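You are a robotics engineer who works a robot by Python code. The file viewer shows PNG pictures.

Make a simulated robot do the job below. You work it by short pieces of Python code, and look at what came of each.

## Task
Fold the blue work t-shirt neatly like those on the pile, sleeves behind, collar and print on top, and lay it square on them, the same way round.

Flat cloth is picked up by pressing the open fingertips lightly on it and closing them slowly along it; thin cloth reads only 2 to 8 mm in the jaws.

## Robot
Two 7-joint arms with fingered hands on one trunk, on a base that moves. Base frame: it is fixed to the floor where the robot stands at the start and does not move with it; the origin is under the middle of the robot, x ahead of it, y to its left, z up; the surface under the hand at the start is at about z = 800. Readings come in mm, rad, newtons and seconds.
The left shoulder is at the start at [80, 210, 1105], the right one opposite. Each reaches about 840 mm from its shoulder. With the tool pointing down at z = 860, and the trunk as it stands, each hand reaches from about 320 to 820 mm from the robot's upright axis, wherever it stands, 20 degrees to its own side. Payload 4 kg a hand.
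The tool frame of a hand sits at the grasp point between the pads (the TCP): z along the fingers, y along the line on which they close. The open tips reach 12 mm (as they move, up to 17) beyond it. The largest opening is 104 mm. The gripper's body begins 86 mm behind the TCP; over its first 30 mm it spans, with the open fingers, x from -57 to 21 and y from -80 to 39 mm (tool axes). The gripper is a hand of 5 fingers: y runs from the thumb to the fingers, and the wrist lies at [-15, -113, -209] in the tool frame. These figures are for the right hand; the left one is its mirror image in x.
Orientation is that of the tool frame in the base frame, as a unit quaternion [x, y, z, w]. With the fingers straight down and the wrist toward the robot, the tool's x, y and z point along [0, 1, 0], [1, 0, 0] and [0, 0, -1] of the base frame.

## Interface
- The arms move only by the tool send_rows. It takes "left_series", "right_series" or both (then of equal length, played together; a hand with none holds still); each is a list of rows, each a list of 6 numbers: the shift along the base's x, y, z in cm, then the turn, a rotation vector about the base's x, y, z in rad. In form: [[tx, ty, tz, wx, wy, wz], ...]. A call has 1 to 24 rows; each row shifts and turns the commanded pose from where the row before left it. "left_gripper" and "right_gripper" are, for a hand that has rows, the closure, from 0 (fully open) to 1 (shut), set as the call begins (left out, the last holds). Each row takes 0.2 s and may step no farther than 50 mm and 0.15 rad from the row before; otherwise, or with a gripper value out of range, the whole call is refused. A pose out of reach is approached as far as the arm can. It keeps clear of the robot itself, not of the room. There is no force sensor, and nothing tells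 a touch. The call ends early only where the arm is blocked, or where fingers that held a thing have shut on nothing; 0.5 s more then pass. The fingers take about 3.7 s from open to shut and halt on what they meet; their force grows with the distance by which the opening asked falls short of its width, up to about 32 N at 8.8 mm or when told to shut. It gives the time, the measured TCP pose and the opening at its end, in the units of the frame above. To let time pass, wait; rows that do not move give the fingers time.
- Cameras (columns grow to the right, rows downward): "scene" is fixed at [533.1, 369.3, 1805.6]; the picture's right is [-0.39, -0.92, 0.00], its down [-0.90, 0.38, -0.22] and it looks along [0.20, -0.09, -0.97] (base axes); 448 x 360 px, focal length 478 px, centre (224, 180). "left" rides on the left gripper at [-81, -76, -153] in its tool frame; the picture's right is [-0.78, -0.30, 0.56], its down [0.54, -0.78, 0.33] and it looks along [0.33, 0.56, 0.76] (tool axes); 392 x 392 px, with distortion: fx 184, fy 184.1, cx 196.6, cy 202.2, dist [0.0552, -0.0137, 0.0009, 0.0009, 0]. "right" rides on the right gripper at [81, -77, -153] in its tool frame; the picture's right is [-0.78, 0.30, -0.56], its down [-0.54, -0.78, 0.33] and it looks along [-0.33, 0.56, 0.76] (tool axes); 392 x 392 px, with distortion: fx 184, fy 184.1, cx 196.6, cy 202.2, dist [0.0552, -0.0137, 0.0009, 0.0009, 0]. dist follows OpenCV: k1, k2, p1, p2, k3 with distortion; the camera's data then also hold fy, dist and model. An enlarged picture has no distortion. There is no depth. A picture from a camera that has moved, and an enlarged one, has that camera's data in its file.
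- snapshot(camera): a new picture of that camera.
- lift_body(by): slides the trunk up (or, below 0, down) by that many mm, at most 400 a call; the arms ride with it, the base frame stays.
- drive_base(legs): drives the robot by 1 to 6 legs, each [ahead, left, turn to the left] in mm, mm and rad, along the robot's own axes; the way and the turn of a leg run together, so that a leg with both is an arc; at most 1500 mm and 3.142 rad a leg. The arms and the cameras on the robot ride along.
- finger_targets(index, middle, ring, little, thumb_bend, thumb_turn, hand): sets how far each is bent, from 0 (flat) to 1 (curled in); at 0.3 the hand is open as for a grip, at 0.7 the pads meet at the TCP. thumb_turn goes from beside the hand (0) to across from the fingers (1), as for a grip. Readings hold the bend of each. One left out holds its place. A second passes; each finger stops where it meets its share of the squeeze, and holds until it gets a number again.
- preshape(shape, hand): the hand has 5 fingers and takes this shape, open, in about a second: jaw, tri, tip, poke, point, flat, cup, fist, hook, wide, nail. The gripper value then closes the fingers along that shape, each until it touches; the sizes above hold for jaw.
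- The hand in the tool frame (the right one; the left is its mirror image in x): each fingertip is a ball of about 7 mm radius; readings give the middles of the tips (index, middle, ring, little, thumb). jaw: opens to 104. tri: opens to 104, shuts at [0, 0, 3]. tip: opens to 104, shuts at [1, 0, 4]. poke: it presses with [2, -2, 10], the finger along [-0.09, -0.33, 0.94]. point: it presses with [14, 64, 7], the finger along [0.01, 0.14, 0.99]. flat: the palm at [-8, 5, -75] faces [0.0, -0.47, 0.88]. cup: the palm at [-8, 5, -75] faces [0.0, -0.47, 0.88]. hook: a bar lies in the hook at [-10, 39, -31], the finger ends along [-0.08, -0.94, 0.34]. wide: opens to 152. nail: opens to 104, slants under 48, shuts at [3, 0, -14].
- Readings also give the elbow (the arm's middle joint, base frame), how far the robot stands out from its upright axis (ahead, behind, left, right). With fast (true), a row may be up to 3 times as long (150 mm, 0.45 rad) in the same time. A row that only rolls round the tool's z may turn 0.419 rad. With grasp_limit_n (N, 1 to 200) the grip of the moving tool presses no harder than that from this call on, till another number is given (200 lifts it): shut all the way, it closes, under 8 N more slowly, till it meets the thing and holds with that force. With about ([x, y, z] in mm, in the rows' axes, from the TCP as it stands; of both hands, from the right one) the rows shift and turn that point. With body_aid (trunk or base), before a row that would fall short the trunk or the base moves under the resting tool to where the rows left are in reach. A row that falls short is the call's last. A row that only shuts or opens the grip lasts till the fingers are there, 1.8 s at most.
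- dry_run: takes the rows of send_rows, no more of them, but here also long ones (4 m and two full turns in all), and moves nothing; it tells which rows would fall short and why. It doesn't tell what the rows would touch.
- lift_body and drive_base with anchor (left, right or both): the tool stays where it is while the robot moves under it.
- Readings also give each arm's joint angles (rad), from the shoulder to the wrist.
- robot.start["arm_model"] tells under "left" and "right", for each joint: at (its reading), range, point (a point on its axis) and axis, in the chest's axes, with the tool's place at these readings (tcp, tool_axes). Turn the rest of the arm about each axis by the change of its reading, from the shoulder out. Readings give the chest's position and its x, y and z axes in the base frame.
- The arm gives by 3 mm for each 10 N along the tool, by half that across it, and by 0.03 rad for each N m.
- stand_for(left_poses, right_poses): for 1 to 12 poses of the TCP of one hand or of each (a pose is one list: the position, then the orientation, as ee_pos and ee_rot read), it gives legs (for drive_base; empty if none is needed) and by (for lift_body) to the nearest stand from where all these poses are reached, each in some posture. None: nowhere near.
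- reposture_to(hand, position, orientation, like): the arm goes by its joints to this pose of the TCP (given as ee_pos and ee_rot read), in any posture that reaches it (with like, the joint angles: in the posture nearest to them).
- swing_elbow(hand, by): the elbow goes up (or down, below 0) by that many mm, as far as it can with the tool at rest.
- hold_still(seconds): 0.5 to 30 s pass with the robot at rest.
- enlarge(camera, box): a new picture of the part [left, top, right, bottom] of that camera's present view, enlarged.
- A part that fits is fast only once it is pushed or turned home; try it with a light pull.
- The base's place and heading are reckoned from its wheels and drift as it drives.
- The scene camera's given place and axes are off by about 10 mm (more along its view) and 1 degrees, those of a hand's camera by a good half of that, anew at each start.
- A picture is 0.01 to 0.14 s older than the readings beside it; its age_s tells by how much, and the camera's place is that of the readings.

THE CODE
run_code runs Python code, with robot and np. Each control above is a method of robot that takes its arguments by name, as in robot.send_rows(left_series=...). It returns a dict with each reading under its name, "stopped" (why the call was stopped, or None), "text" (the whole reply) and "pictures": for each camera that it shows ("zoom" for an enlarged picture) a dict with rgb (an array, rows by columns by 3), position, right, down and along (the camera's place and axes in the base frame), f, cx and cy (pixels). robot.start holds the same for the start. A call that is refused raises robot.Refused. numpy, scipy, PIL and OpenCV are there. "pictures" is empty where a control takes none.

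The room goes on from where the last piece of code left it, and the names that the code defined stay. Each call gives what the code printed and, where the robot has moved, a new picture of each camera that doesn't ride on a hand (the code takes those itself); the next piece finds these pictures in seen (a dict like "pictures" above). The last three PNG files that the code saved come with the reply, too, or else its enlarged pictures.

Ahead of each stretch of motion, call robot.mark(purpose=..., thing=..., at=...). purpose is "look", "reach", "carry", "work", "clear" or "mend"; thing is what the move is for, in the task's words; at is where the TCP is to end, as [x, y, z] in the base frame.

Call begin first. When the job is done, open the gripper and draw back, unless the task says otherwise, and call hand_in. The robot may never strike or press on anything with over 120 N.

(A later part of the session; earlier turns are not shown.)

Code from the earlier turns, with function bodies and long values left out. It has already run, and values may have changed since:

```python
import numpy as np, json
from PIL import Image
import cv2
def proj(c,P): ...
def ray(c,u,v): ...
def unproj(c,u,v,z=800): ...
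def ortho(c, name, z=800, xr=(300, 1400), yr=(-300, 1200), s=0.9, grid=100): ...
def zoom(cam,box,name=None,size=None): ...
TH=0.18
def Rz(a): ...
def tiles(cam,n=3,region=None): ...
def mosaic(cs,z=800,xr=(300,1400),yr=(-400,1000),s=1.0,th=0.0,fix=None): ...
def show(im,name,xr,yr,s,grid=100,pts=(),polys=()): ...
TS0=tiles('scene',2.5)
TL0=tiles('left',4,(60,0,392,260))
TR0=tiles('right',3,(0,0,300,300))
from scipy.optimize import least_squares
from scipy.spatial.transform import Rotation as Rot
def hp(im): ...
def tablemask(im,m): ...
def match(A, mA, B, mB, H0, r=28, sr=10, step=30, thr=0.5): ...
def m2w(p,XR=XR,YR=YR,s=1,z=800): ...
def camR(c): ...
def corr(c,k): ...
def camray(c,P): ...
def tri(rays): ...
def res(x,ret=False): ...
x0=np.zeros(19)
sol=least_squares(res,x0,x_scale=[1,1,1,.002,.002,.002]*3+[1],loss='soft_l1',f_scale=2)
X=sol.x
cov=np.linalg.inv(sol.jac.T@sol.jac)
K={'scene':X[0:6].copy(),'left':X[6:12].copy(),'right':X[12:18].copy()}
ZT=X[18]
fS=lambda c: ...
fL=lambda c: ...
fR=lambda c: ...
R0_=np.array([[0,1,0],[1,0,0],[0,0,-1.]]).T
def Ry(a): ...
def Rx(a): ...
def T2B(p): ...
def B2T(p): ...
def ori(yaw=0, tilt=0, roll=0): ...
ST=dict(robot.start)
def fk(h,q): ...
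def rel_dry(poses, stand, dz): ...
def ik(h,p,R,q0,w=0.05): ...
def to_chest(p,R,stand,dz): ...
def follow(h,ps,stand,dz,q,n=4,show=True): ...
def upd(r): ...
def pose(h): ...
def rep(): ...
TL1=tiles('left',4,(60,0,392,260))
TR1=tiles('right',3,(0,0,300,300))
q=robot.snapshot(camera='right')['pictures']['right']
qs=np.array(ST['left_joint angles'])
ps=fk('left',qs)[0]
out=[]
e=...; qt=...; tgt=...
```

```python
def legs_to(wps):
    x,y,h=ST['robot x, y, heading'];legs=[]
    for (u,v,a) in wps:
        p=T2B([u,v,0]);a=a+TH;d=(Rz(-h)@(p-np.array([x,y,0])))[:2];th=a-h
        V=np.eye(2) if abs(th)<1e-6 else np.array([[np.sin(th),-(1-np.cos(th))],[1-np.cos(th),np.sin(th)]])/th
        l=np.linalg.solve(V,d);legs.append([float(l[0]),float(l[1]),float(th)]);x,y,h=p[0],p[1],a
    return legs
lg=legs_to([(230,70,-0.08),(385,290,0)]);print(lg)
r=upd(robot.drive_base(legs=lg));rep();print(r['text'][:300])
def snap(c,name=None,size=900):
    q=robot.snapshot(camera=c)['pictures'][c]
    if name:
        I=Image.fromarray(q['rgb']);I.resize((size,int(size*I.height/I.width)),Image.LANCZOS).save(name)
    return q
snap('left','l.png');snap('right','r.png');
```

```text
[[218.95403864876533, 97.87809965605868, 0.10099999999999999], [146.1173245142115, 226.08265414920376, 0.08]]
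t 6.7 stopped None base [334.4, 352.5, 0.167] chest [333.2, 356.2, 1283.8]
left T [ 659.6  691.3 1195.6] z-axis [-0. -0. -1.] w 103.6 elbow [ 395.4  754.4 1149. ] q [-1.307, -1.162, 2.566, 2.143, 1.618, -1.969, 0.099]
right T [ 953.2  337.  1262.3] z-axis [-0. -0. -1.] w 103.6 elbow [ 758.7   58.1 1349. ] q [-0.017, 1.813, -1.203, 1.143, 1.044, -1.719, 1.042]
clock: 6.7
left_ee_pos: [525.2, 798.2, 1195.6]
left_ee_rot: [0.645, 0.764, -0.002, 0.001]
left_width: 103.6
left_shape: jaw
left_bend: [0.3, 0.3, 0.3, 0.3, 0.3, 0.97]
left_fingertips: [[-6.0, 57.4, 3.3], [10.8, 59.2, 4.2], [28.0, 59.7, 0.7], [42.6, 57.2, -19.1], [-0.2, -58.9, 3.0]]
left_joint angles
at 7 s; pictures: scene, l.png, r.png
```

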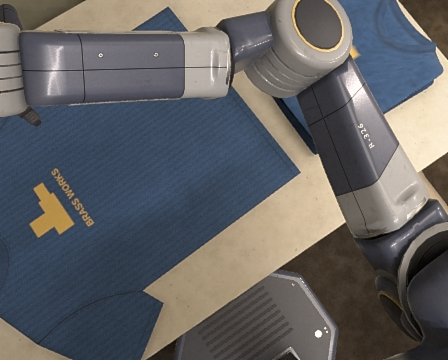

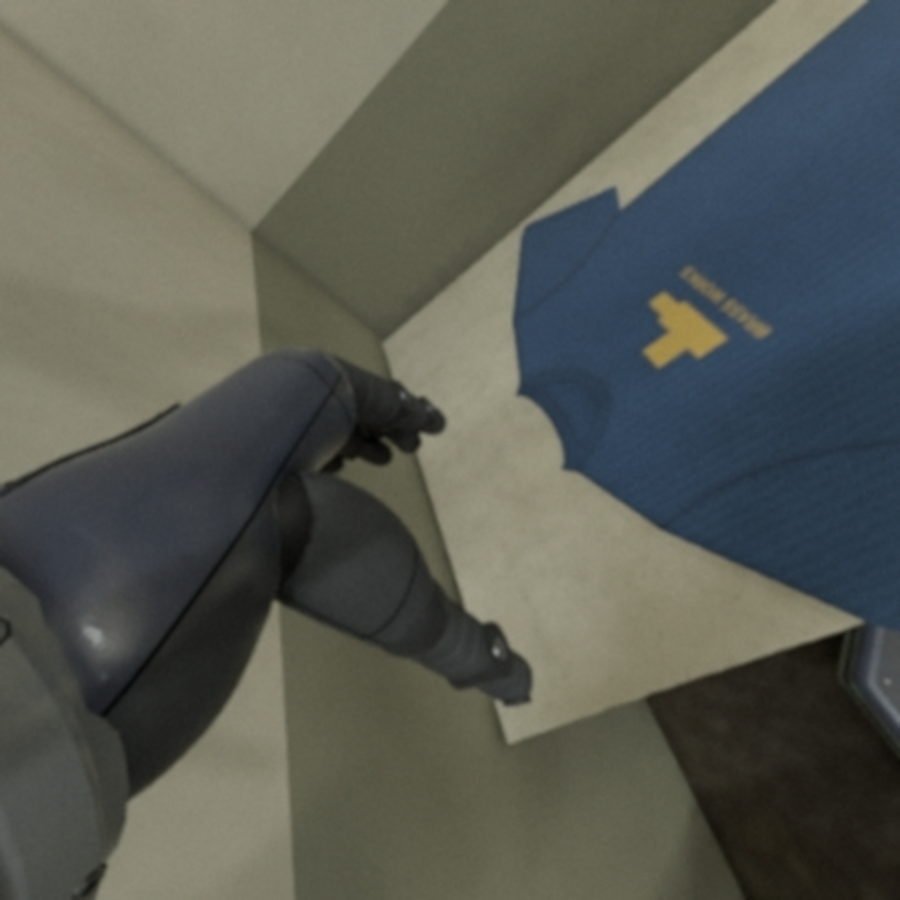

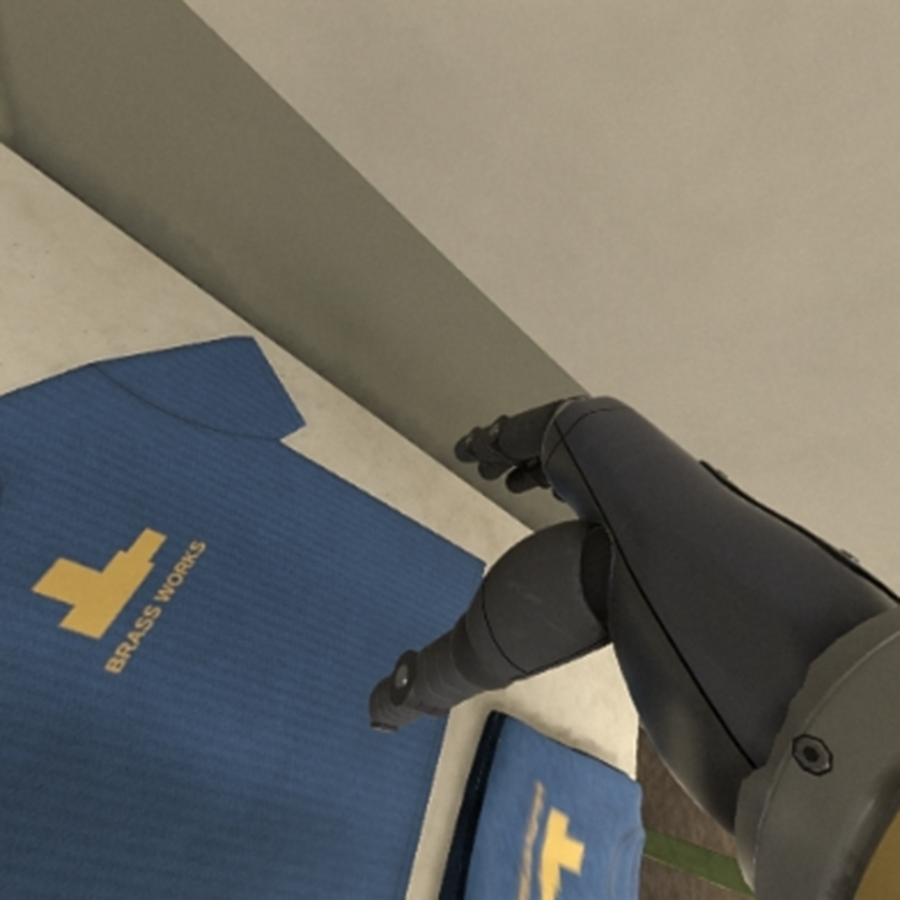

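```python
TL2=tiles('left',3,(150,0,392,340));TR2=tiles('right',3,(0,100,300,392))
XR=(500,1400);YR=(-500,950)
views={'S':(TS0,'scene',0),'L0':(TL0,'left',0),'R0':(TR0,'right',0),'L1':(TL1,'left',0),'R1':(TR1,'right',0),'L2':(TL2,'left',1),'R2':(TR2,'right',1)}
MO={};CC={}
for n,(T,cam,ep) in views.items():
    f=lambda c:corr(c,K[cam]);MO[n]=mosaic(T,z=ZT,xr=XR,yr=YR,th=TH,fix=f);CC[n]=f(T[0])
def printmatch(A,B,sr=25):
    out=[]
    def yel(im):
        f=im.astype(np.float32);return cv2.GaussianBlur((f[...,0]-f[...,2])/(f.sum(-1)+30),(0,0),1.0)
    a=yel(A[0]);b=yel(B[0])
    for (u,v,r) in ((925,470,75),(850,-210,75)):
        y=int(XR[1]-u);x=int(YR[1]-v)
        if not (A[1][y-r:y+r,x-r:x+r].all() and B[1][y-r:y+r,x-r:x+r].all()): continue
        R=cv2.matchTemplate(b[y-r-sr:y+r+sr,x-r-sr:x+r+sr],a[y-r:y+r,x-r:x+r],cv2.TM_CCOEFF_NORMED);_,mx,_,(i,j)=cv2.minMaxLoc(R)
        if mx<0.9 or min(i,j)==0 or max(i,j)==2*sr: continue
        di=0.5*(R[j,i-1]-R[j,i+1])/(R[j,i-1]-2*R[j,i]+R[j,i+1]);dj=0.5*(R[j-1,i]-R[j+1,i])/(R[j-1,i]-2*R[j,i]+R[j+1,i])
        out.append((x,y,x+i+di-sr,y+j+dj-sr))
    return out
OBS=[];names=list(views)
for i,a in enumerate(names):
    for b in names[i+1:]:
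        m=match(*MO[a],*MO[b],np.eye(3),sr=20,thr=0.55,step=36)
        n=0
        if len(m)>=5:
            A,inl=cv2.estimateAffine2D(m[:,2:4],m[:,:2],method=cv2.RANSAC,ransacReprojThreshold=2.0)
            for r in m[inl[:,0]>0]:
                OBS.append(('t',a,camray(CC[a],m2w(r[:2],z=ZT)),b,camray(CC[b],m2w(r[2:4],z=ZT))));n+=1
        pm=printmatch(MO[a],MO[b])
        for r in pm: OBS.append(('s' if r[0]<900 else 'p',a,camray(CC[a],m2w(r[:2],z=ZT)),b,camray(CC[b],m2w(r[2:4],z=ZT))))
        print(a,b,n,len(pm),end='; ')
def drift(c,d,ctr):
    c=dict(c);R=Rz(d[2]);c['position']=R@(c['position']-ctr)+ctr+np.array([d[0],d[1],0])
    for k in ('right','down','along'): c[k]=R@c[k]
    return c
ctr=np.array([334.,352,0]);KI={'scene':0,'left':1,'right':2}
def res2(x):
    cs={}
    for n,(T,cam,ep) in views.items():
        c=corr(T[0],x[6*KI[cam]:6*KI[cam]+6])
        if ep: c=drift(c,x[21:24],ctr)
        cs[n]=(c['position'],camR(c))
    r=[]
    for k,a,va,b,vb in OBS:
        z=x[18]+{'t':0,'s':x[19],'p':x[20]}[k];p=[]
        for n,v in ((a,va),(b,vb)):
            o,R=cs[n];e=R@v;p.append(o+e*(z-o[2])/e[2])
        r+=list((p[0]-p[1])[:2]/(1.0 if k!='p' else 2.5))
    r+=list(x[0:3]/np.array([6,6,10]))+list(x[3:6]/0.011)
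    for i in (1,2): r+=list(x[6*i:6*i+3]/3.5)+list(x[6*i+3:6*i+6]/0.007)
    r.append((x[18]-800)/10)
    return np.array(r)
x0=np.r_[X[:19],4,50,0,0,0]
sol=least_squares(res2,x0,x_scale=[1,1,1,.002,.002,.002]*3+[1,1,1,1,1,.002],loss='soft_l1',f_scale=1.5)
X2=sol.x;cov=np.linalg.inv(sol.jac.T@sol.jac);print()
for i,n in enumerate('SLR'): print(n,X2[6*i:6*i+3],np.degrees(X2[6*i+3:6*i+6]).round(2))
print('zt,shirt,pile',X2[18:21],np.sqrt(np.diag(cov)[18:21]),'drift',X2[21:23],np.degrees(X2[23]),'rms',np.sqrt(np.mean(sol.fun**2)))
```

```text
Traceback (most recent call last):
  File "code20", line 27, in <module>
    A,inl=cv2.estimateAffine2D(m[:,2:4],m[:,:2],method=cv2.RANSAC,ransacReprojThreshold=2.0)
          ~~~~~~~~~~~~~~~~~~~~^^^^^^^^^^^^^^^^^^^^^^^^^^^^^^^^^^^^^^^^^^^^^^^^^^^^^^^^^^^^^^
cv2.error: OpenCV(4.12.0) /io/opencv/modules/calib3d/src/ptsetreg.cpp:1022: error: (-215:Assertion failed) count >= 0 && to.checkVector(2) == count in function 'estimateAffine2D'
at 7 s; pictures: 134_zoom.png, 135_zoom.png, 136_zoom.png
```

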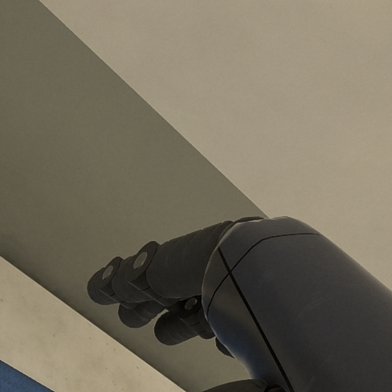

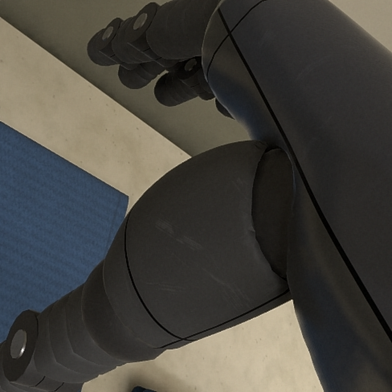

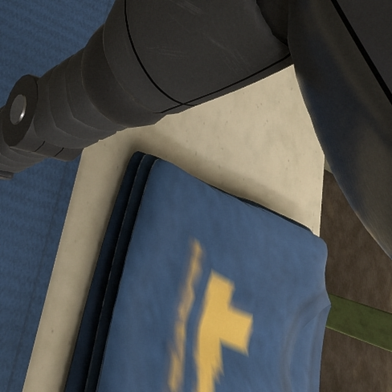

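```python
OBS=[];names=list(views)
for i,a in enumerate(names):
    for b in names[i+1:]:
        m=match(*MO[a],*MO[b],np.eye(3),sr=20,thr=0.55,step=36)
        n=0
        if len(m)>=5:
            A,inl=cv2.estimateAffine2D(np.float32(m[:,2:4]).copy(),np.float32(m[:,:2]).copy(),method=cv2.RANSAC,ransacReprojThreshold=2.0)
            for r in m[inl[:,0]>0]:
                OBS.append(('t',a,camray(CC[a],m2w(r[:2],z=ZT)),b,camray(CC[b],m2w(r[2:4],z=ZT))));n+=1
        pm=printmatch(MO[a],MO[b])
        for r in pm: OBS.append(('s' if r[0]<900 else 'p',a,camray(CC[a],m2w(r[:2],z=ZT)),b,camray(CC[b],m2w(r[2:4],z=ZT))))
        print(a,b,n,len(pm),end='; ')
def drift(c,d,ctr):
    c=dict(c);R=Rz(d[2]);c['position']=R@(c['position']-ctr)+ctr+np.array([d[0],d[1],0])
    for k in ('right','down','along'): c[k]=R@c[k]
    return c
ctr=np.array([334.,352,0]);KI={'scene':0,'left':1,'right':2}
def res2(x):
    cs={}
    for n,(T,cam,ep) in views.items():
        c=corr(T[0],x[6*KI[cam]:6*KI[cam]+6])
        if ep: c=drift(c,x[21:24],ctr)
        cs[n]=(c['position'],camR(c))
    r=[]
    for k,a,va,b,vb in OBS:
        z=x[18]+{'t':0,'s':x[19],'p':x[20]}[k];p=[]
        for n,v in ((a,va),(b,vb)):
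            o,R=cs[n];e=R@v;p.append(o+e*(z-o[2])/e[2])
        r+=list((p[0]-p[1])[:2]/(1.0 if k!='p' else 2.5))
    r+=list(x[0:3]/np.array([6,6,10]))+list(x[3:6]/0.011)
    for i in (1,2): r+=list(x[6*i:6*i+3]/3.5)+list(x[6*i+3:6*i+6]/0.007)
    r.append((x[18]-800)/10);r.append((x[20]-50)/10)
    return np.array(r)
x0=np.r_[X[:19],4,50,0,0,0]
sol=least_squares(res2,x0,x_scale=[1,1,1,.002,.002,.002]*3+[1,1,1,1,1,.002],loss='soft_l1',f_scale=1.5)
X2=sol.x;cov=np.linalg.inv(sol.jac.T@sol.jac);print()
for i,n in enumerate('SLR'): print(n,X2[6*i:6*i+3],np.degrees(X2[6*i+3:6*i+6]).round(2))
print('zt,shirt,pile',X2[18:21],np.sqrt(np.diag(cov)[18:21]),'drift',X2[21:23],np.degrees(X2[23]),'rms',np.sqrt(np.mean(sol.fun**2)))
K={'scene':X2[0:6].copy(),'left':X2[6:12].copy(),'right':X2[12:18].copy()};ZT=X2[18];DR=X2[21:24].copy()
a,ma=mosaic(TS0,z=ZT+4,xr=XR,yr=YR,th=TH,fix=fS);b,mb=mosaic(TL2,z=ZT+4,xr=XR,yr=YR,th=TH,fix=lambda c:drift(fL(c),DR,ctr))
im=a.copy();im[~ma]=b[~ma];show(im,'o_s.png',XR,YR,1,grid=50)
Z=zoom('left',[205,140,285,220],'z1.png',900)
```

```text
S L0 21 1; S R0 18 0; S L1 21 0; S R1 24 1; S L2 0 1; S R2 0 0; L0 R0 22 0; L0 L1 43 0; L0 R1 29 0; L0 L2 8 0; L0 R2 15 0; R0 L1 55 0; R0 R1 82 0; R0 L2 0 0; R0 R2 8 0; L1 R1 64 0; L1 L2 0 0; L1 R2 0 0; R1 L2 0 0; R1 R2 12 0; L2 R2 19 0; 
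S [-3.5 -4.3 -2.6] [-0.3  0.5  0.9]
L [1.2 5.1 2.9] [-0.5  0.2  0.2]
R [ 5.2  0.3 -0.7] [ 0.3  0.5 -0.8]
zt,shirt,pile [799.6   4.3  53.2] [2.8 0.7 6. ] drift [-5.7  0.7] 0.8512453318778543 rms 0.43174365948039917
at 7 s; pictures: o_s.png, z1.png
```

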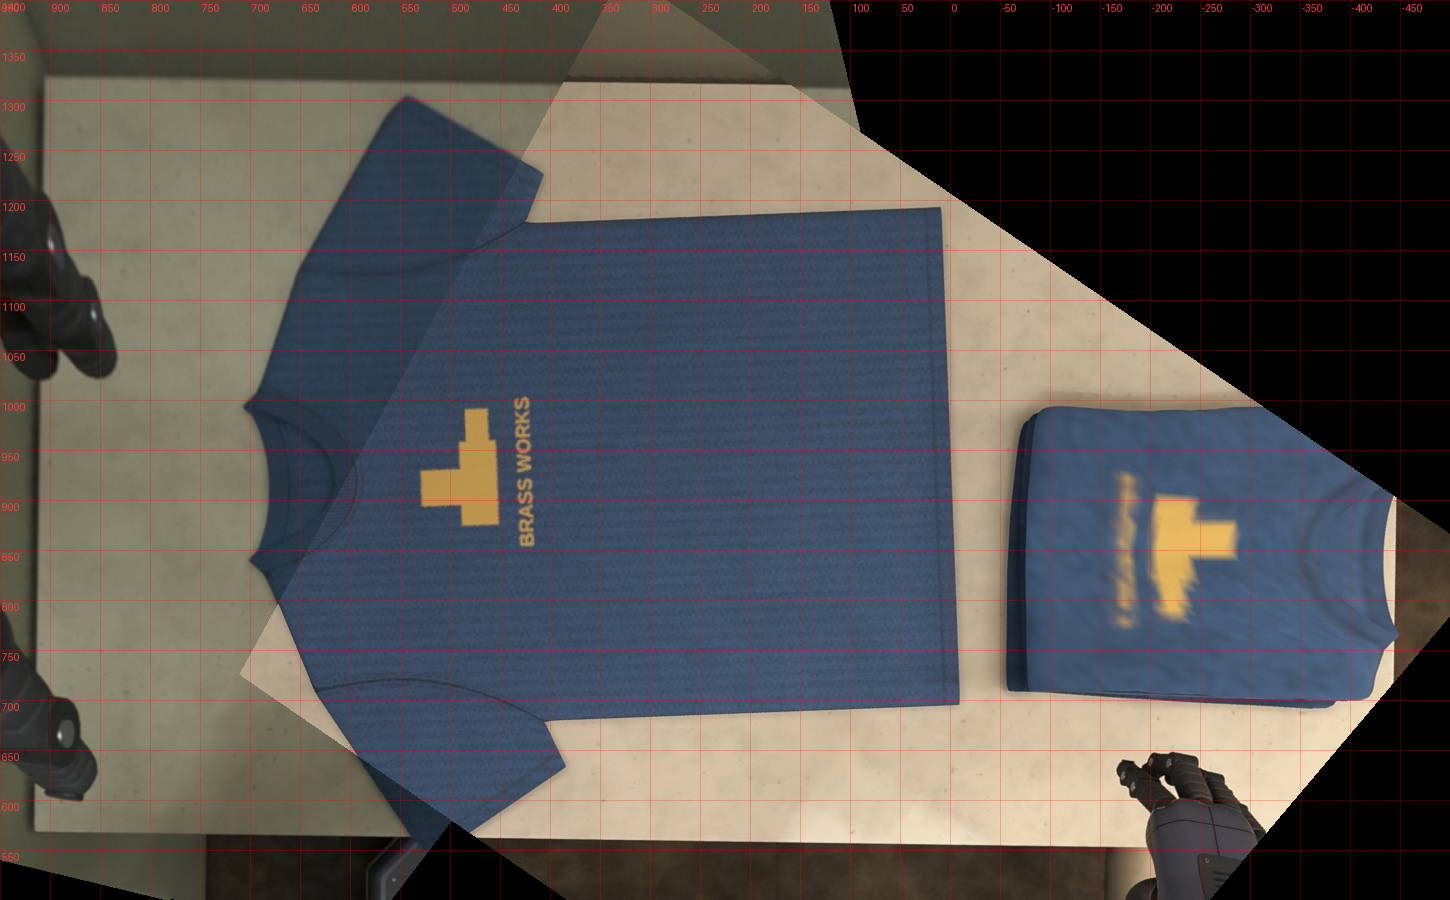

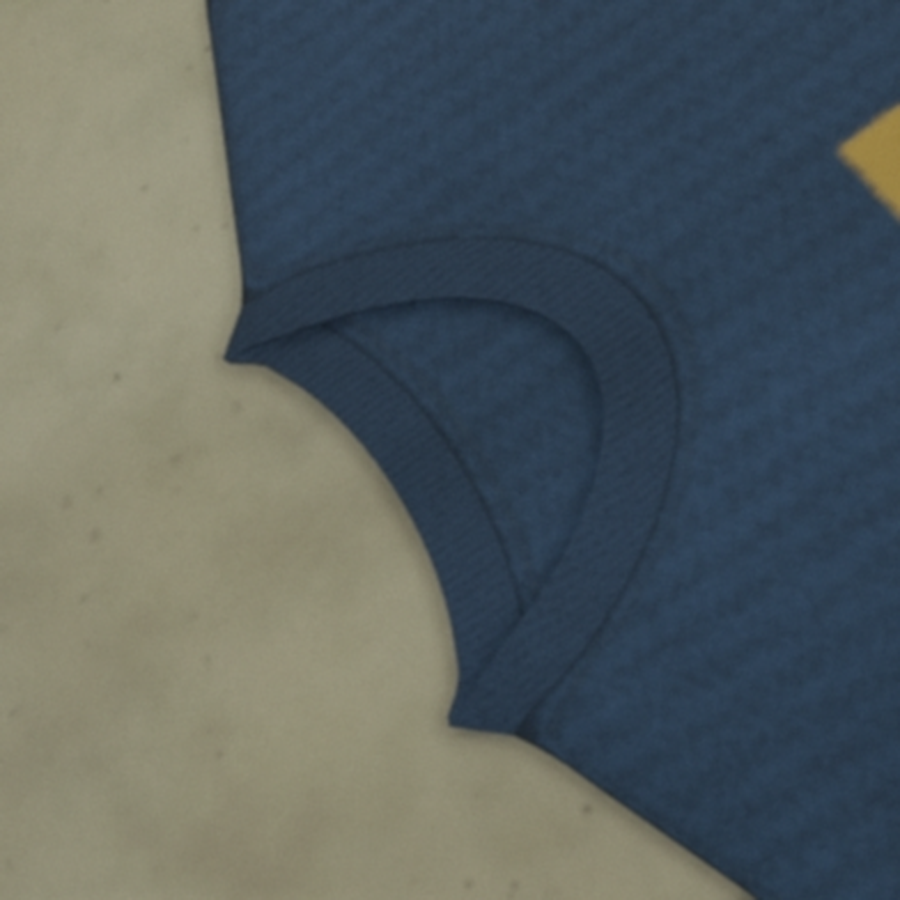

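```python
Rwo=Rz(DR[2]);two=ctr+np.array([DR[0],DR[1],0])-Rwo@ctr
def T2B(p): return Rwo.T@(Rz(TH)@np.asarray(p,float)-two)
def B2T(p): return Rz(-TH)@(Rwo@np.asarray(p,float)+two)
def dB2T(d): return Rz(-TH)@Rwo@np.asarray(d,float)
def ori(yaw=0,tilt=0,roll=0): return Rwo.T@Rz(TH+np.radians(yaw))@Ry(-np.radians(tilt))@Rx(np.radians(roll))@R0_
def m2w(p,XR=XR,YR=YR,s=1,z=800): return Rz(TH)@np.array([XR[1]-p[1]/s,YR[1]-p[0]/s,z])
def wcam(c,cam):
    c=corr(c,K[cam])
    if cam!='scene':
        c['position']=Rwo@c['position']+two
        for k in ('right','down','along'): c[k]=Rwo@c[k]
    return c
def rep():
    b=ST['robot x, y, heading']
    print('t',ST.get('clock'),'stopped',ST.get('stopped'),'base',B2T([b[0],b[1],0])[:2],round(np.degrees(b[2]+np.arctan2(Rwo[1,0],Rwo[0,0])-TH),1),'chest z',ST['chest position'][2])
    for h in ('left','right'):
        p,R=pose(h);print(' ',h,B2T(p),'z-ax',np.array2string(dB2T(R[:,2]),precision=2),'w',ST[h+'_width'],'elbow',B2T(ST[h+'_elbow']).round(),'q',np.array2string(np.array(ST[h+'_joint angles']),precision=2))
CMD={h:pose(h) for h in ('left','right')}
def resync():
    for h in CMD: CMD[h]=pose(h)
def mkrows(h,ps):
    p0,Rr=CMD[h];rows=[]
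    for p,R in ps:
        p1=T2B(p);rows.append([float(a) for a in list((p1-p0)/10)+list(Rot.from_matrix(R@Rr.T).as_rotvec())]);p0,Rr=p1,R
    return rows
def dry(P):
    t=robot.dry_run(**{h+'_series':mkrows(h,ps) for h,ps in P.items()})['text']
    return ' | '.join(l for l in t.split('\n') if 'fingertips' not in l)
from scipy.interpolate import PchipInterpolator
def path(h,wps,n,ease=True):
    # smooth path from the commanded pose through wps, n poses
    P=np.array([B2T(CMD[h][0])]+[w[0] for w in wps],float);Rs=[CMD[h][1]]+[w[1] for w in wps]
    W=np.array([Rot.from_matrix(R@Rs[0].T).as_rotvec() for R in Rs])
    d=np.r_[0,np.cumsum(np.sqrt(np.sum(np.diff(P,axis=0)**2,1)+np.sum((150*np.diff(W,axis=0))**2,1))+1e-6)];d/=d[-1]
    t=np.arange(1,n+1)/n
    if ease: t=0.6*t+0.4*(0.5-0.5*np.cos(np.pi*t))
    pp=PchipInterpolator(d,P)(t);ww=PchipInterpolator(d,W)(t)
    return [(p,Rot.from_rotvec(w).as_matrix()@Rs[0]) for p,w in zip(pp,ww)]
def send(P,grip={},**kw):
    a={h+'_series':mkrows(h,ps) for h,ps in P.items()}
    for h,g in grip.items(): a[h+'_gripper']=float(g)
    r=upd(robot.send_rows(**a,**kw))
    for h,ps in P.items(): CMD[h]=(T2B(ps[-1][0]),ps[-1][1])
    if r['stopped']: print('STOPPED',r['stopped'])
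    extra=[l for l in r['text'].split('\n') if 'short' in l or 'block' in l]
    if extra: print(extra)
    return r
def mark(purpose,p,thing='blue work t-shirt'): robot.mark(purpose=purpose,thing=thing,at=[float(a) for a in T2B(p)])
rep()
PL=np.array([1060,637,0.]);PR=np.array([1082,40,0.]);Z=lambda z:np.array([0,0,z*1.])
wl=[([740,640,1070],ori(0,14)),([830,615,965],ori(0,25)),([950,622,915],ori(1,12)),(PL+Z(870),ori(2))]
wr=[([1030,150,1080],ori(1,0)),(PR+Z(870),ori(2))]
AP={'left':path('left',wl,18),'right':path('right',wr,18)}
print(dry(AP))
ext={'left':[(PL+Z(812),ori(2)),([1120,630,1000],ori(0,30)),([1210,625,1200],ori(0,50)),([950,625,950],ori(0,40)),([720,625,700],ori(0,30))],
'right':[(PR+Z(812),ori(2)),([1130,33,1000],ori(0,30)),([1210,25,1200],ori(0,50)),([950,25,950],ori(0,40)),([720,25,700],ori(0,30))]}
print(dry({h:AP[h]+ext[h] for h in AP}))
```

```text
t 6.7 stopped None base [386.6 288.7] 0.1 chest z 1283.8
  left [ 648.1  696.9 1195.6] z-ax [-0. -0. -1.] w 103.6 elbow [ 383.  756. 1149.] q [-1.31 -1.16  2.57  2.14  1.62 -1.97  0.1 ]
  right [ 946.9  347.1 1262.3] z-ax [-0. -0. -1.] w 103.6 elbow [ 756.   65. 1349.] q [-0.02  1.81 -1.2   1.14  1.04 -1.72  1.04]
every row is in reach
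every row is in reach
at 7 s; pictures: scene
```

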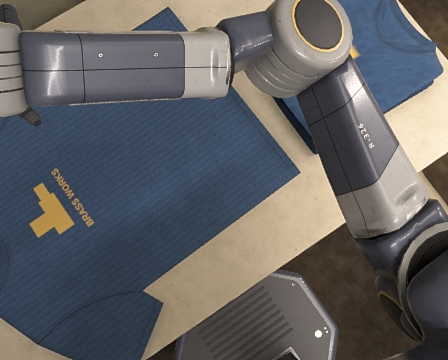

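```python
mark('reach',PL+Z(812))
send(AP,grip={'left':0.3,'right':0.3});rep()
for h in ('left','right'): print(ST[h+'_fingertips'],ST[h+'_bend'])
def tipsT(h):
    p,R=pose(h);return np.array([B2T(p+R@np.array(t)) for t in ST[h+'_fingertips']])
def local(h,name,ctrp=None,half=150,z=804,s=3,extra=()):
    c=B2T(pose(h)[0]) if ctrp is None else ctrp
    xr=(int(c[0]-half),int(c[0]+half));yr=(int(c[1]-half),int(c[1]+half))
    im,m=mosaic(tiles(h,2),z=z,xr=xr,yr=yr,s=s,th=TH,fix=lambda q:wcam(q,h))
    show(im,name,xr,yr,s,grid=50,pts=list(tipsT(h))+list(extra))
local('left','l.png');local('right','r.png')
```

```text
t 11.5 stopped None base [386.5 288.5] 0.1 chest z 1283.4
  left [1058.8  635.2  870. ] z-ax [ 0.  0. -1.] w 74.8 elbow [ 691.  480. 1088.] q [-0.02  0.9   0.86  0.79 -0.27 -0.94 -0.65]
  right [1080.8   38.6  870.4] z-ax [ 0.  0. -1.] w 74.8 elbow [ 683.  -69. 1144.] q [ 0.52  1.1  -1.4   0.75  0.94 -0.7   0.31]
[[-5.8, 44.2, 4.5], [11.3, 42.7, 3.9], [27.3, 44.6, -0.3], [43.2, 45.9, -13.2], [-0.7, -44.4, 2.5]] [0.42, 0.42, 0.42, 0.42, 0.41, 0.99]
[[4.8, 44.0, 3.5], [-11.1, 42.8, 3.7], [-27.6, 44.1, 0.3], [-42.5, 46.2, -12.3], [-0.3, -44.5, 3.1]] [0.42, 0.42, 0.42, 0.42, 0.41, 0.99]
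at 11 s; pictures: scene, l.png, r.png
```

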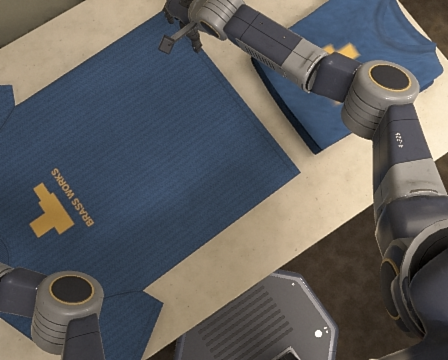

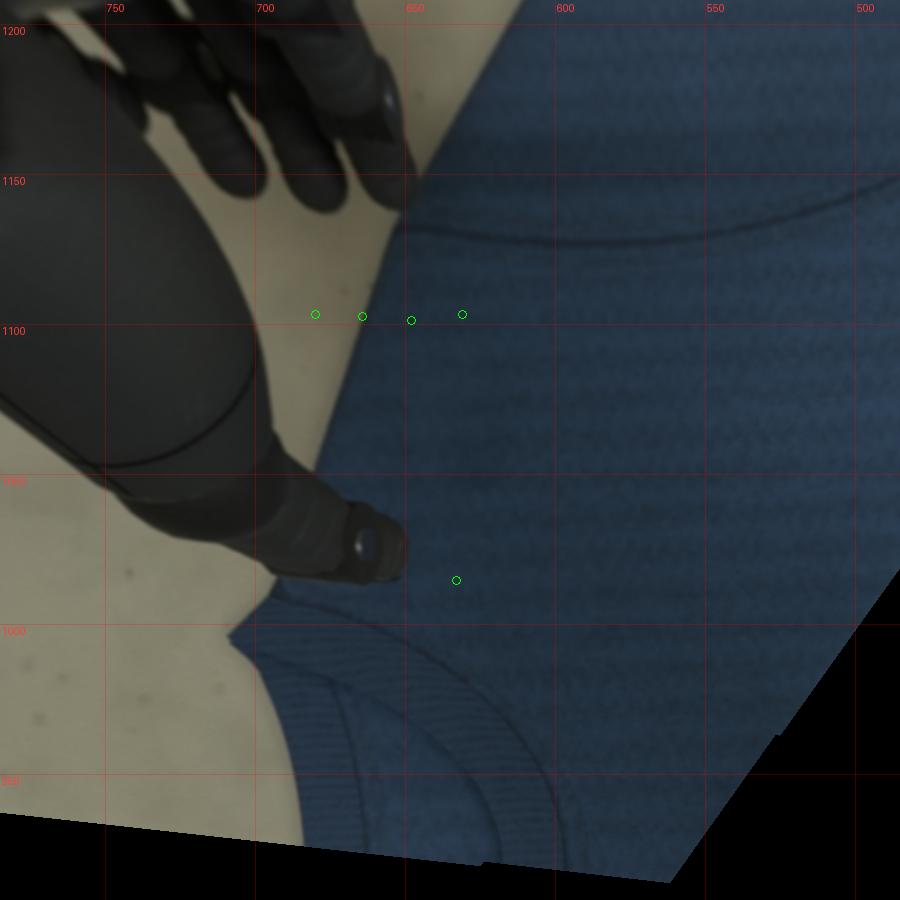

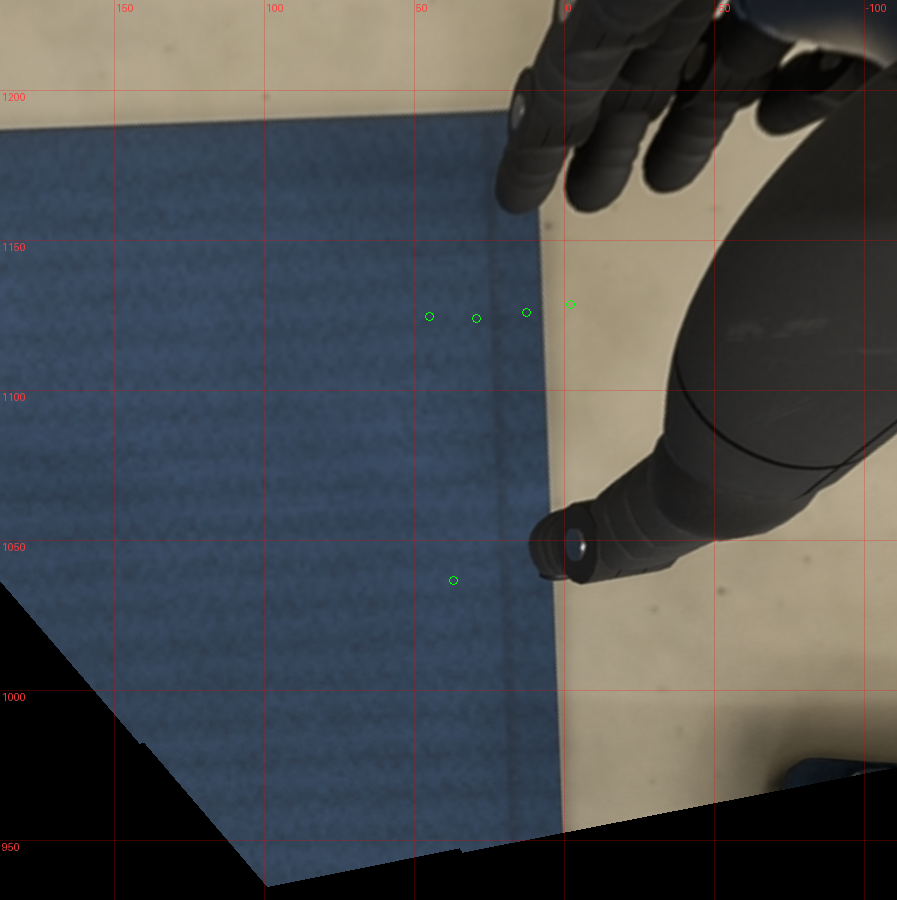

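```python
def lag():
    s=''
    for h in ('left','right'):
        p,R=pose(h);s+=f"{h}: z {p[2]:.1f} d {dB2T(p-CMD[h][0])} rot {np.array2string(1000*dB2T(Rot.from_matrix(R@CMD[h][1].T).as_rotvec()),precision=0)} w {ST[h+'_width']} tipz {tipsT(h)[:,2]}\n"
    print(s,end='')
lag()
PL=np.array([1061,639,0.]);PR=np.array([1083,39,0.])
send({'left':path('left',[(PL+Z(817),ori(2))],5),'right':path('right',[(PR+Z(817),ori(2))],5)});lag()
send({'left':[(PL+Z(812),ori(2))],'right':[(PR+Z(812),ori(2))]});lag()
Z1=zoom('left',[150,140,290,330],'l.png',800);Z2=zoom('right',[110,150,270,340],'r.png',800)
```

```text
left: z 870.0 d [-1.2 -1.8  0. ] rot [ 1. -2. -0.] w 74.8 tipz [865.6 866.2 870.4 883.3 867.4]
right: z 870.4 d [-1.2 -1.4  0.4] rot [ 3. -0. -0.] w 74.8 tipz [866.9 866.7 870.  882.6 867.3]
left: z 817.2 d [-0.9 -1.8  0.2] rot [ 4. -2. -0.] w 74.8 tipz [812.8 813.4 817.7 830.7 814.6]
right: z 816.7 d [-1.1 -1.7 -0.3] rot [ 6. -0. -0.] w 74.8 tipz [813.3 813.  816.3 828.8 813.6]
left: z 814.1 d [-0.7 -2.   2.1] rot [ 3. -3. -0.] w 74.8 tipz [809.7 810.4 814.6 827.6 811.5]
right: z 813.8 d [ 0.1 -1.5  1.8] rot [ 4. -2. -0.] w 74.5 tipz [810.4 810.1 813.5 826.  810.6]
at 13 s; pictures: scene, l.png, r.png
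```

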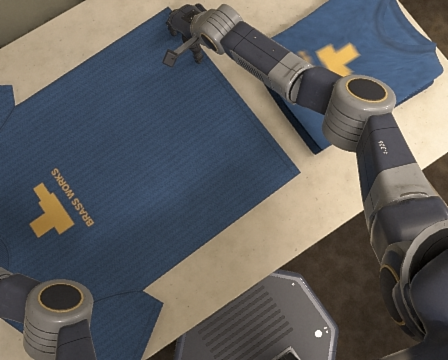

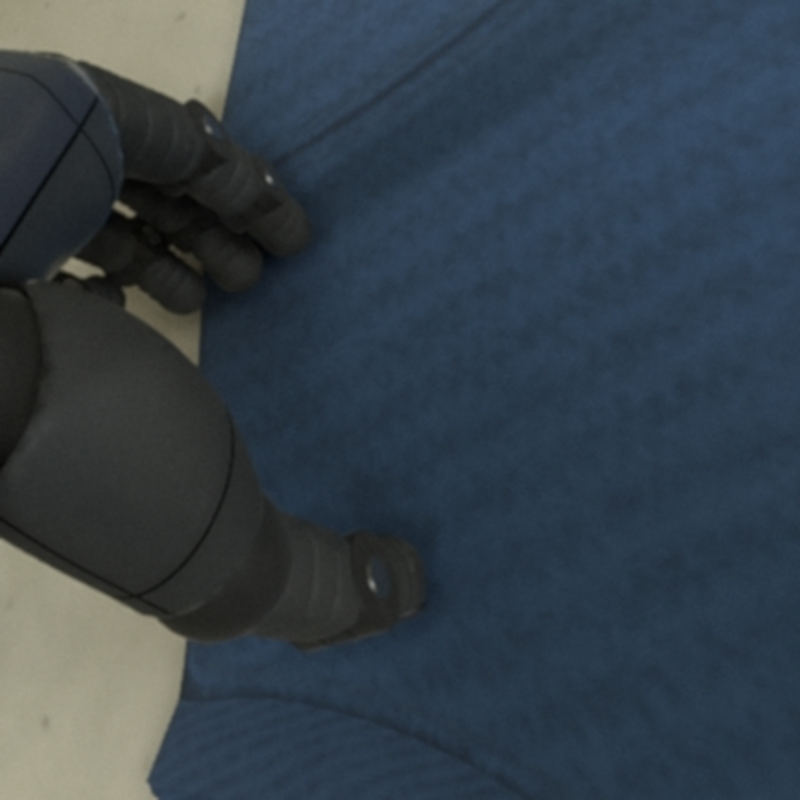

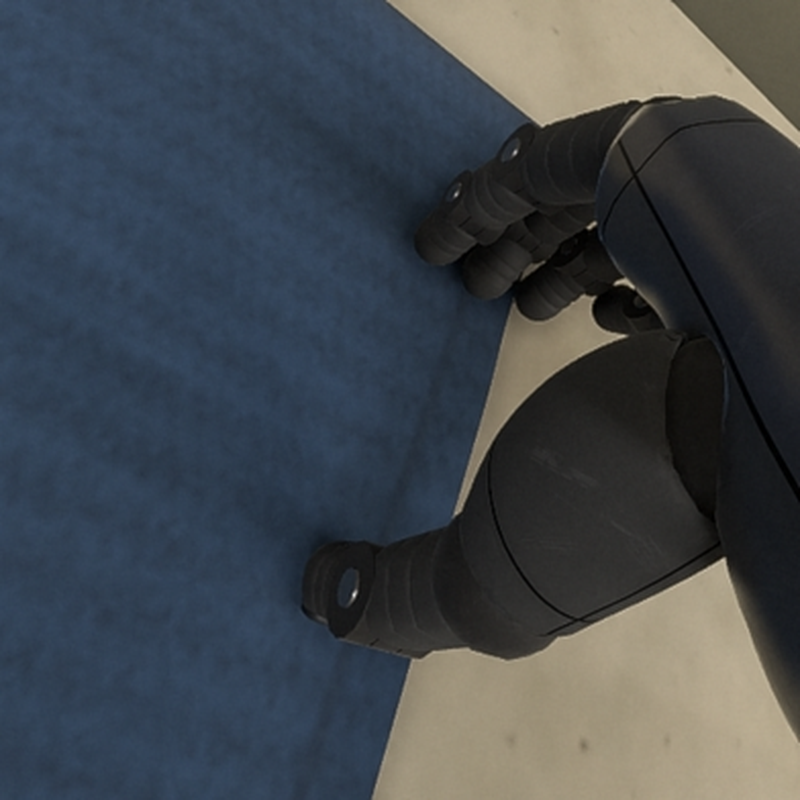

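```python
def hold(n,hs=('left','right')): return {h:[(B2T(CMD[h][0]),CMD[h][1])]*n for h in hs}
send(hold(6),grip={'left':0.7,'right':0.7});lag()
Z1=zoom('left',[150,140,290,330],'l.png',800);Z2=zoom('right',[110,150,270,340],'r.png',800)
```

```text
left: z 813.9 d [-0.4 -2.   1.9] rot [ 3. -3. -0.] w 9.8 tipz [810.5 809.6 813.6 826.2 811.6]
right: z 813.7 d [-0.  -1.3  1.7] rot [ 4. -2. -0.] w 12.0 tipz [809.6 810.  812.9 825.7 811.1]
at 16 s; pictures: scene, l.png, r.png
```

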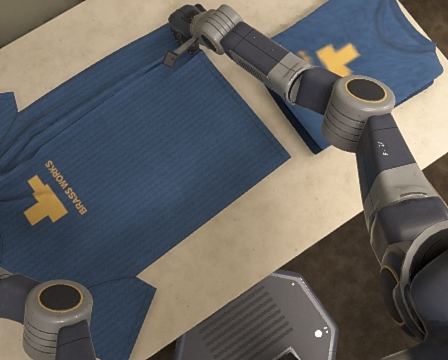

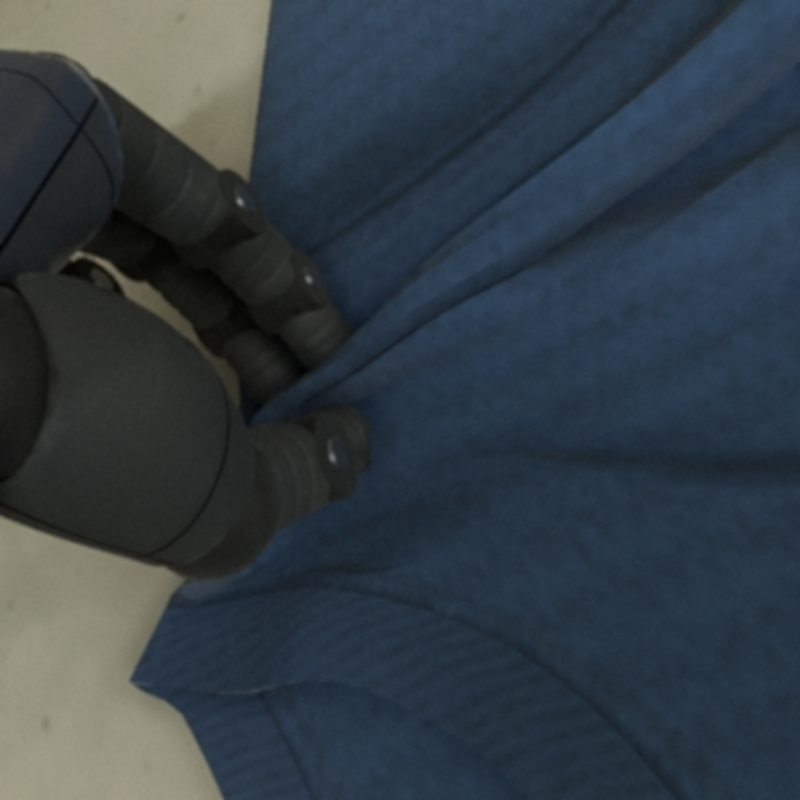

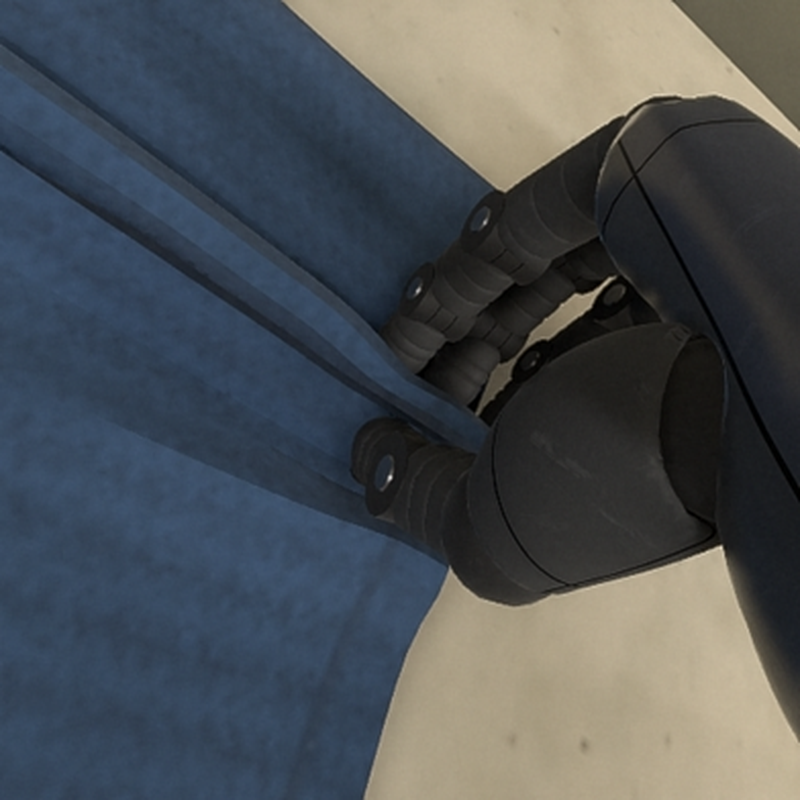

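```python
print(ST['left_bend'],ST['right_bend'])
send(hold(4),grip={'left':1,'right':1});lag();print(ST['left_bend'],ST['right_bend'],ST['left_fingertips'],ST['right_fingertips'])
mark('work',[1215,630,1340])
send({'left':path('left',[(PL+[8,3,900],ori(2,8))],6),'right':path('right',[(PR+[4,-3,900],ori(2,8))],6)});lag()
snap('left','l.png');snap('right','r.png');Z1=zoom('scene',[110,0,290,145],'s.png',900)
```

```text
[0.7, 0.69, 0.71, 0.71, 0.64, 1.0] [0.69, 0.68, 0.71, 0.71, 0.62, 1.0]
left: z 814.4 d [-0.7 -2.   2.4] rot [ 3. -3. -0.] w 0.0 tipz [810.2 810.8 814.3 826.2 812.9]
right: z 814.6 d [ 0.1 -1.   2.6] rot [ 4. -2. -0.] w 0.0 tipz [810.5 811.4 814.3 826.4 813.1]
[0.7, 0.7, 0.72, 0.72, 0.66, 1.0] [0.7, 0.71, 0.72, 0.72, 0.67, 1.0] [[-5.0, 5.2, 4.2], [8.9, 5.2, 3.6], [27.4, -0.5, 0.2], [42.1, 1.9, -11.7], [-1.2, -11.2, 1.5]] [[6.5, 5.2, 4.1], [-13.1, 3.9, 3.2], [-27.9, 0.6, 0.2], [-43.0, 1.5, -12.0], [0.1, -10.2, 1.5]]
left: z 900.3 d [-1.5 -2.1  0.3] rot [-1.  2.  1.] w 0.0 tipz [896.4 896.4 900.  912.1 896.1]
right: z 901.1 d [-0.6 -1.5  1.1] rot [2. 4. 2.] w 0.0 tipz [897.8 896.5 900.9 913.1 896.8]
at 20 s; pictures: scene, l.png, r.png, s.png
```

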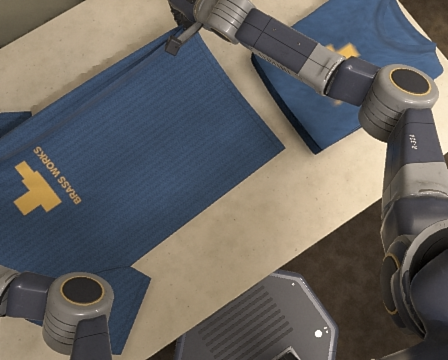

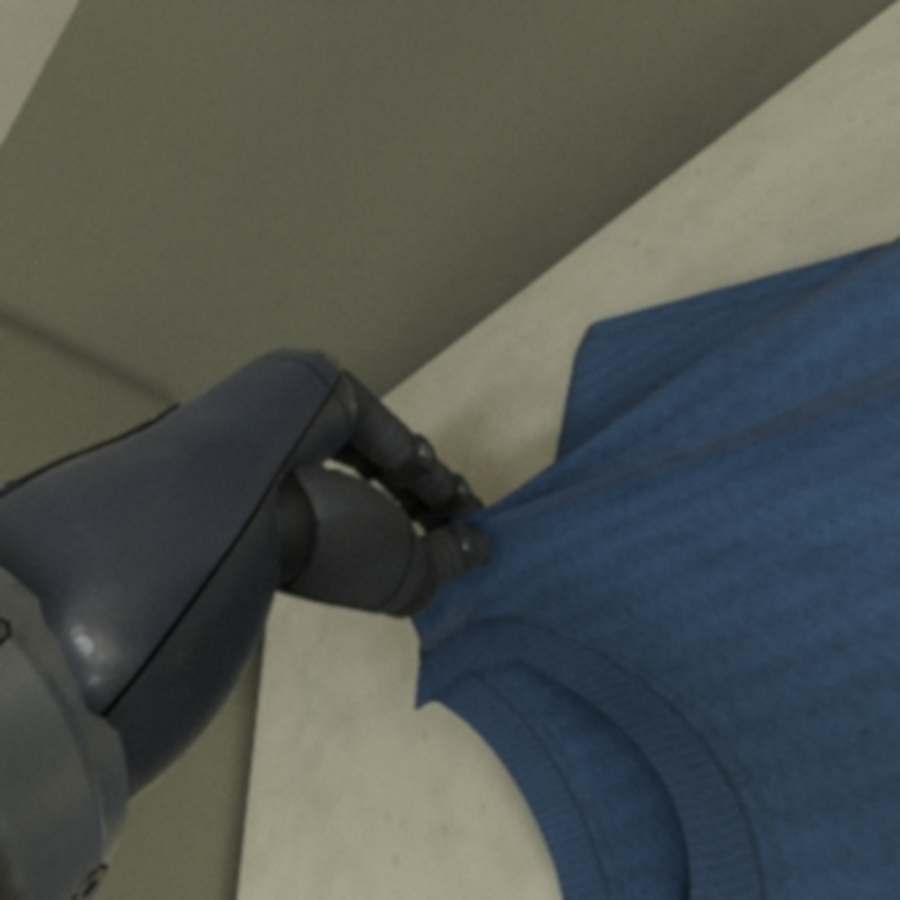

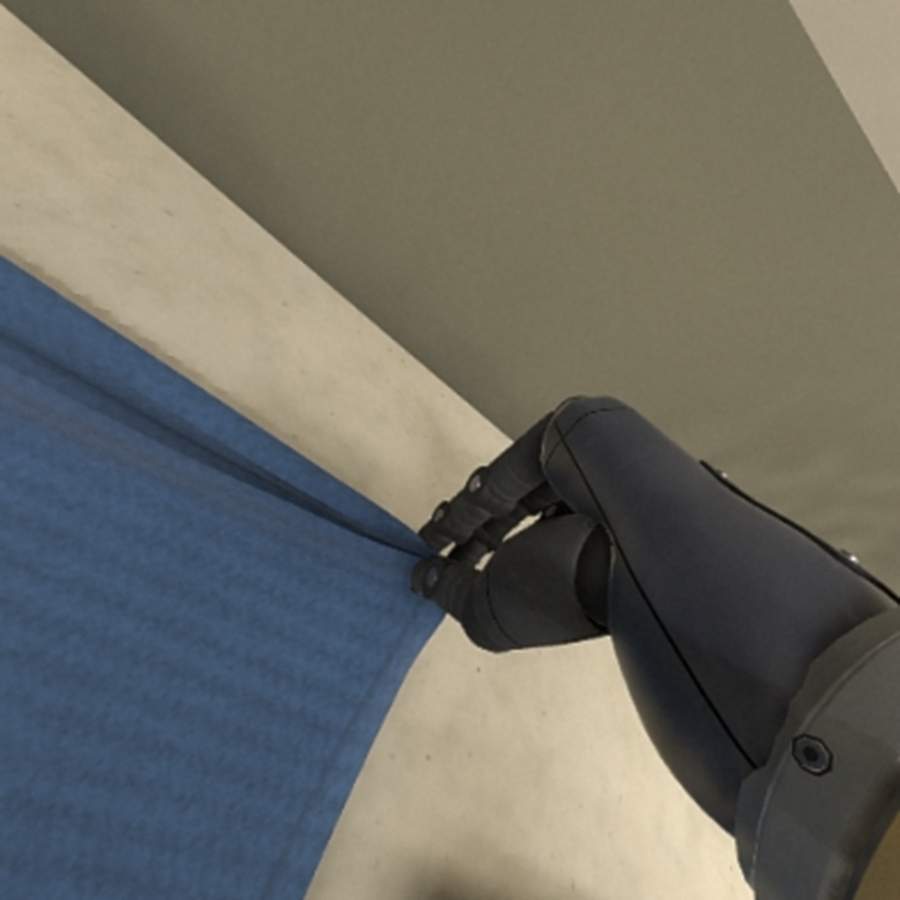

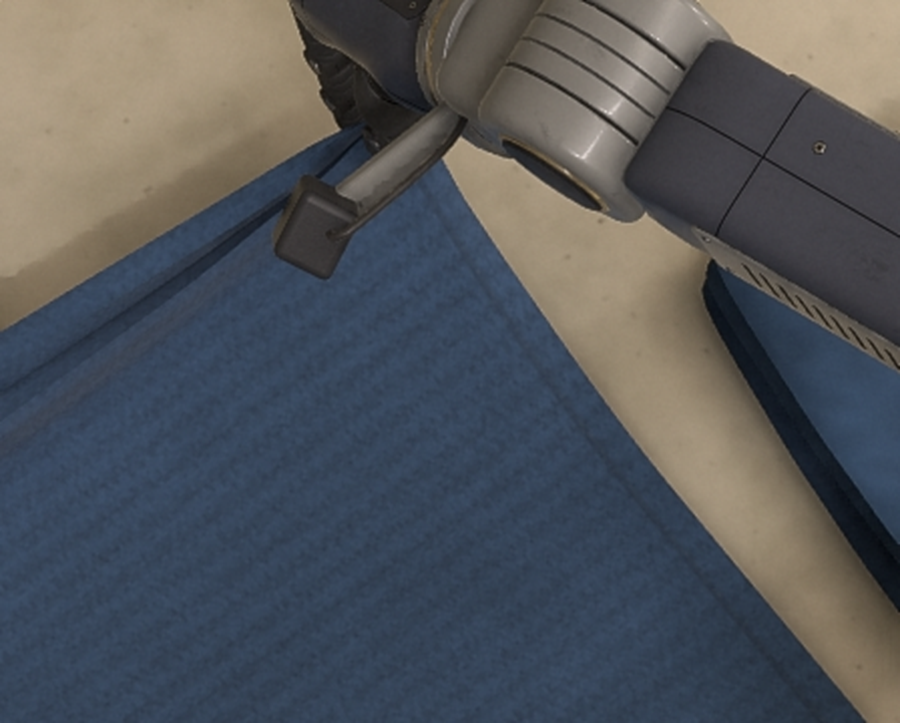

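```python
def lift(by):
    z0=ST['chest position'][2];r=upd(robot.lift_body(by=by))
    for h in CMD: CMD[h]=(CMD[h][0]+np.array([0,0,by]),CMD[h][1])
    return r
lift(140);rep();lag()
snap('left','l.png');snap('right','r.png')
```

```text
t 22.3 stopped None base [386.5 288.5] 0.1 chest z 1422.9
  left [1067.9  640.9 1039.5] z-ax [ 0.14  0.   -0.99] w 0.0 elbow [ 683.  469. 1220.] q [-0.07  0.87  0.91  0.93 -0.14 -0.93 -0.75]
  right [1086.1   34.5 1039.2] z-ax [ 0.13  0.01 -0.99] w 0.0 elbow [ 664.  -92. 1280.] q [ 0.63  1.08 -1.44  0.93  0.78 -0.64  0.45]
left: z 1039.5 d [-1.1 -1.1 -0.5] rot [-1.  2.  1.] w 0.0 tipz [1035.6 1035.6 1039.2 1051.3 1035.3]
right: z 1039.2 d [-0.9 -1.5 -0.8] rot [2. 4. 2.] w 0.0 tipz [1035.9 1034.6 1039.  1051.2 1034.9]
at 23 s; pictures: scene, l.png, r.png
```

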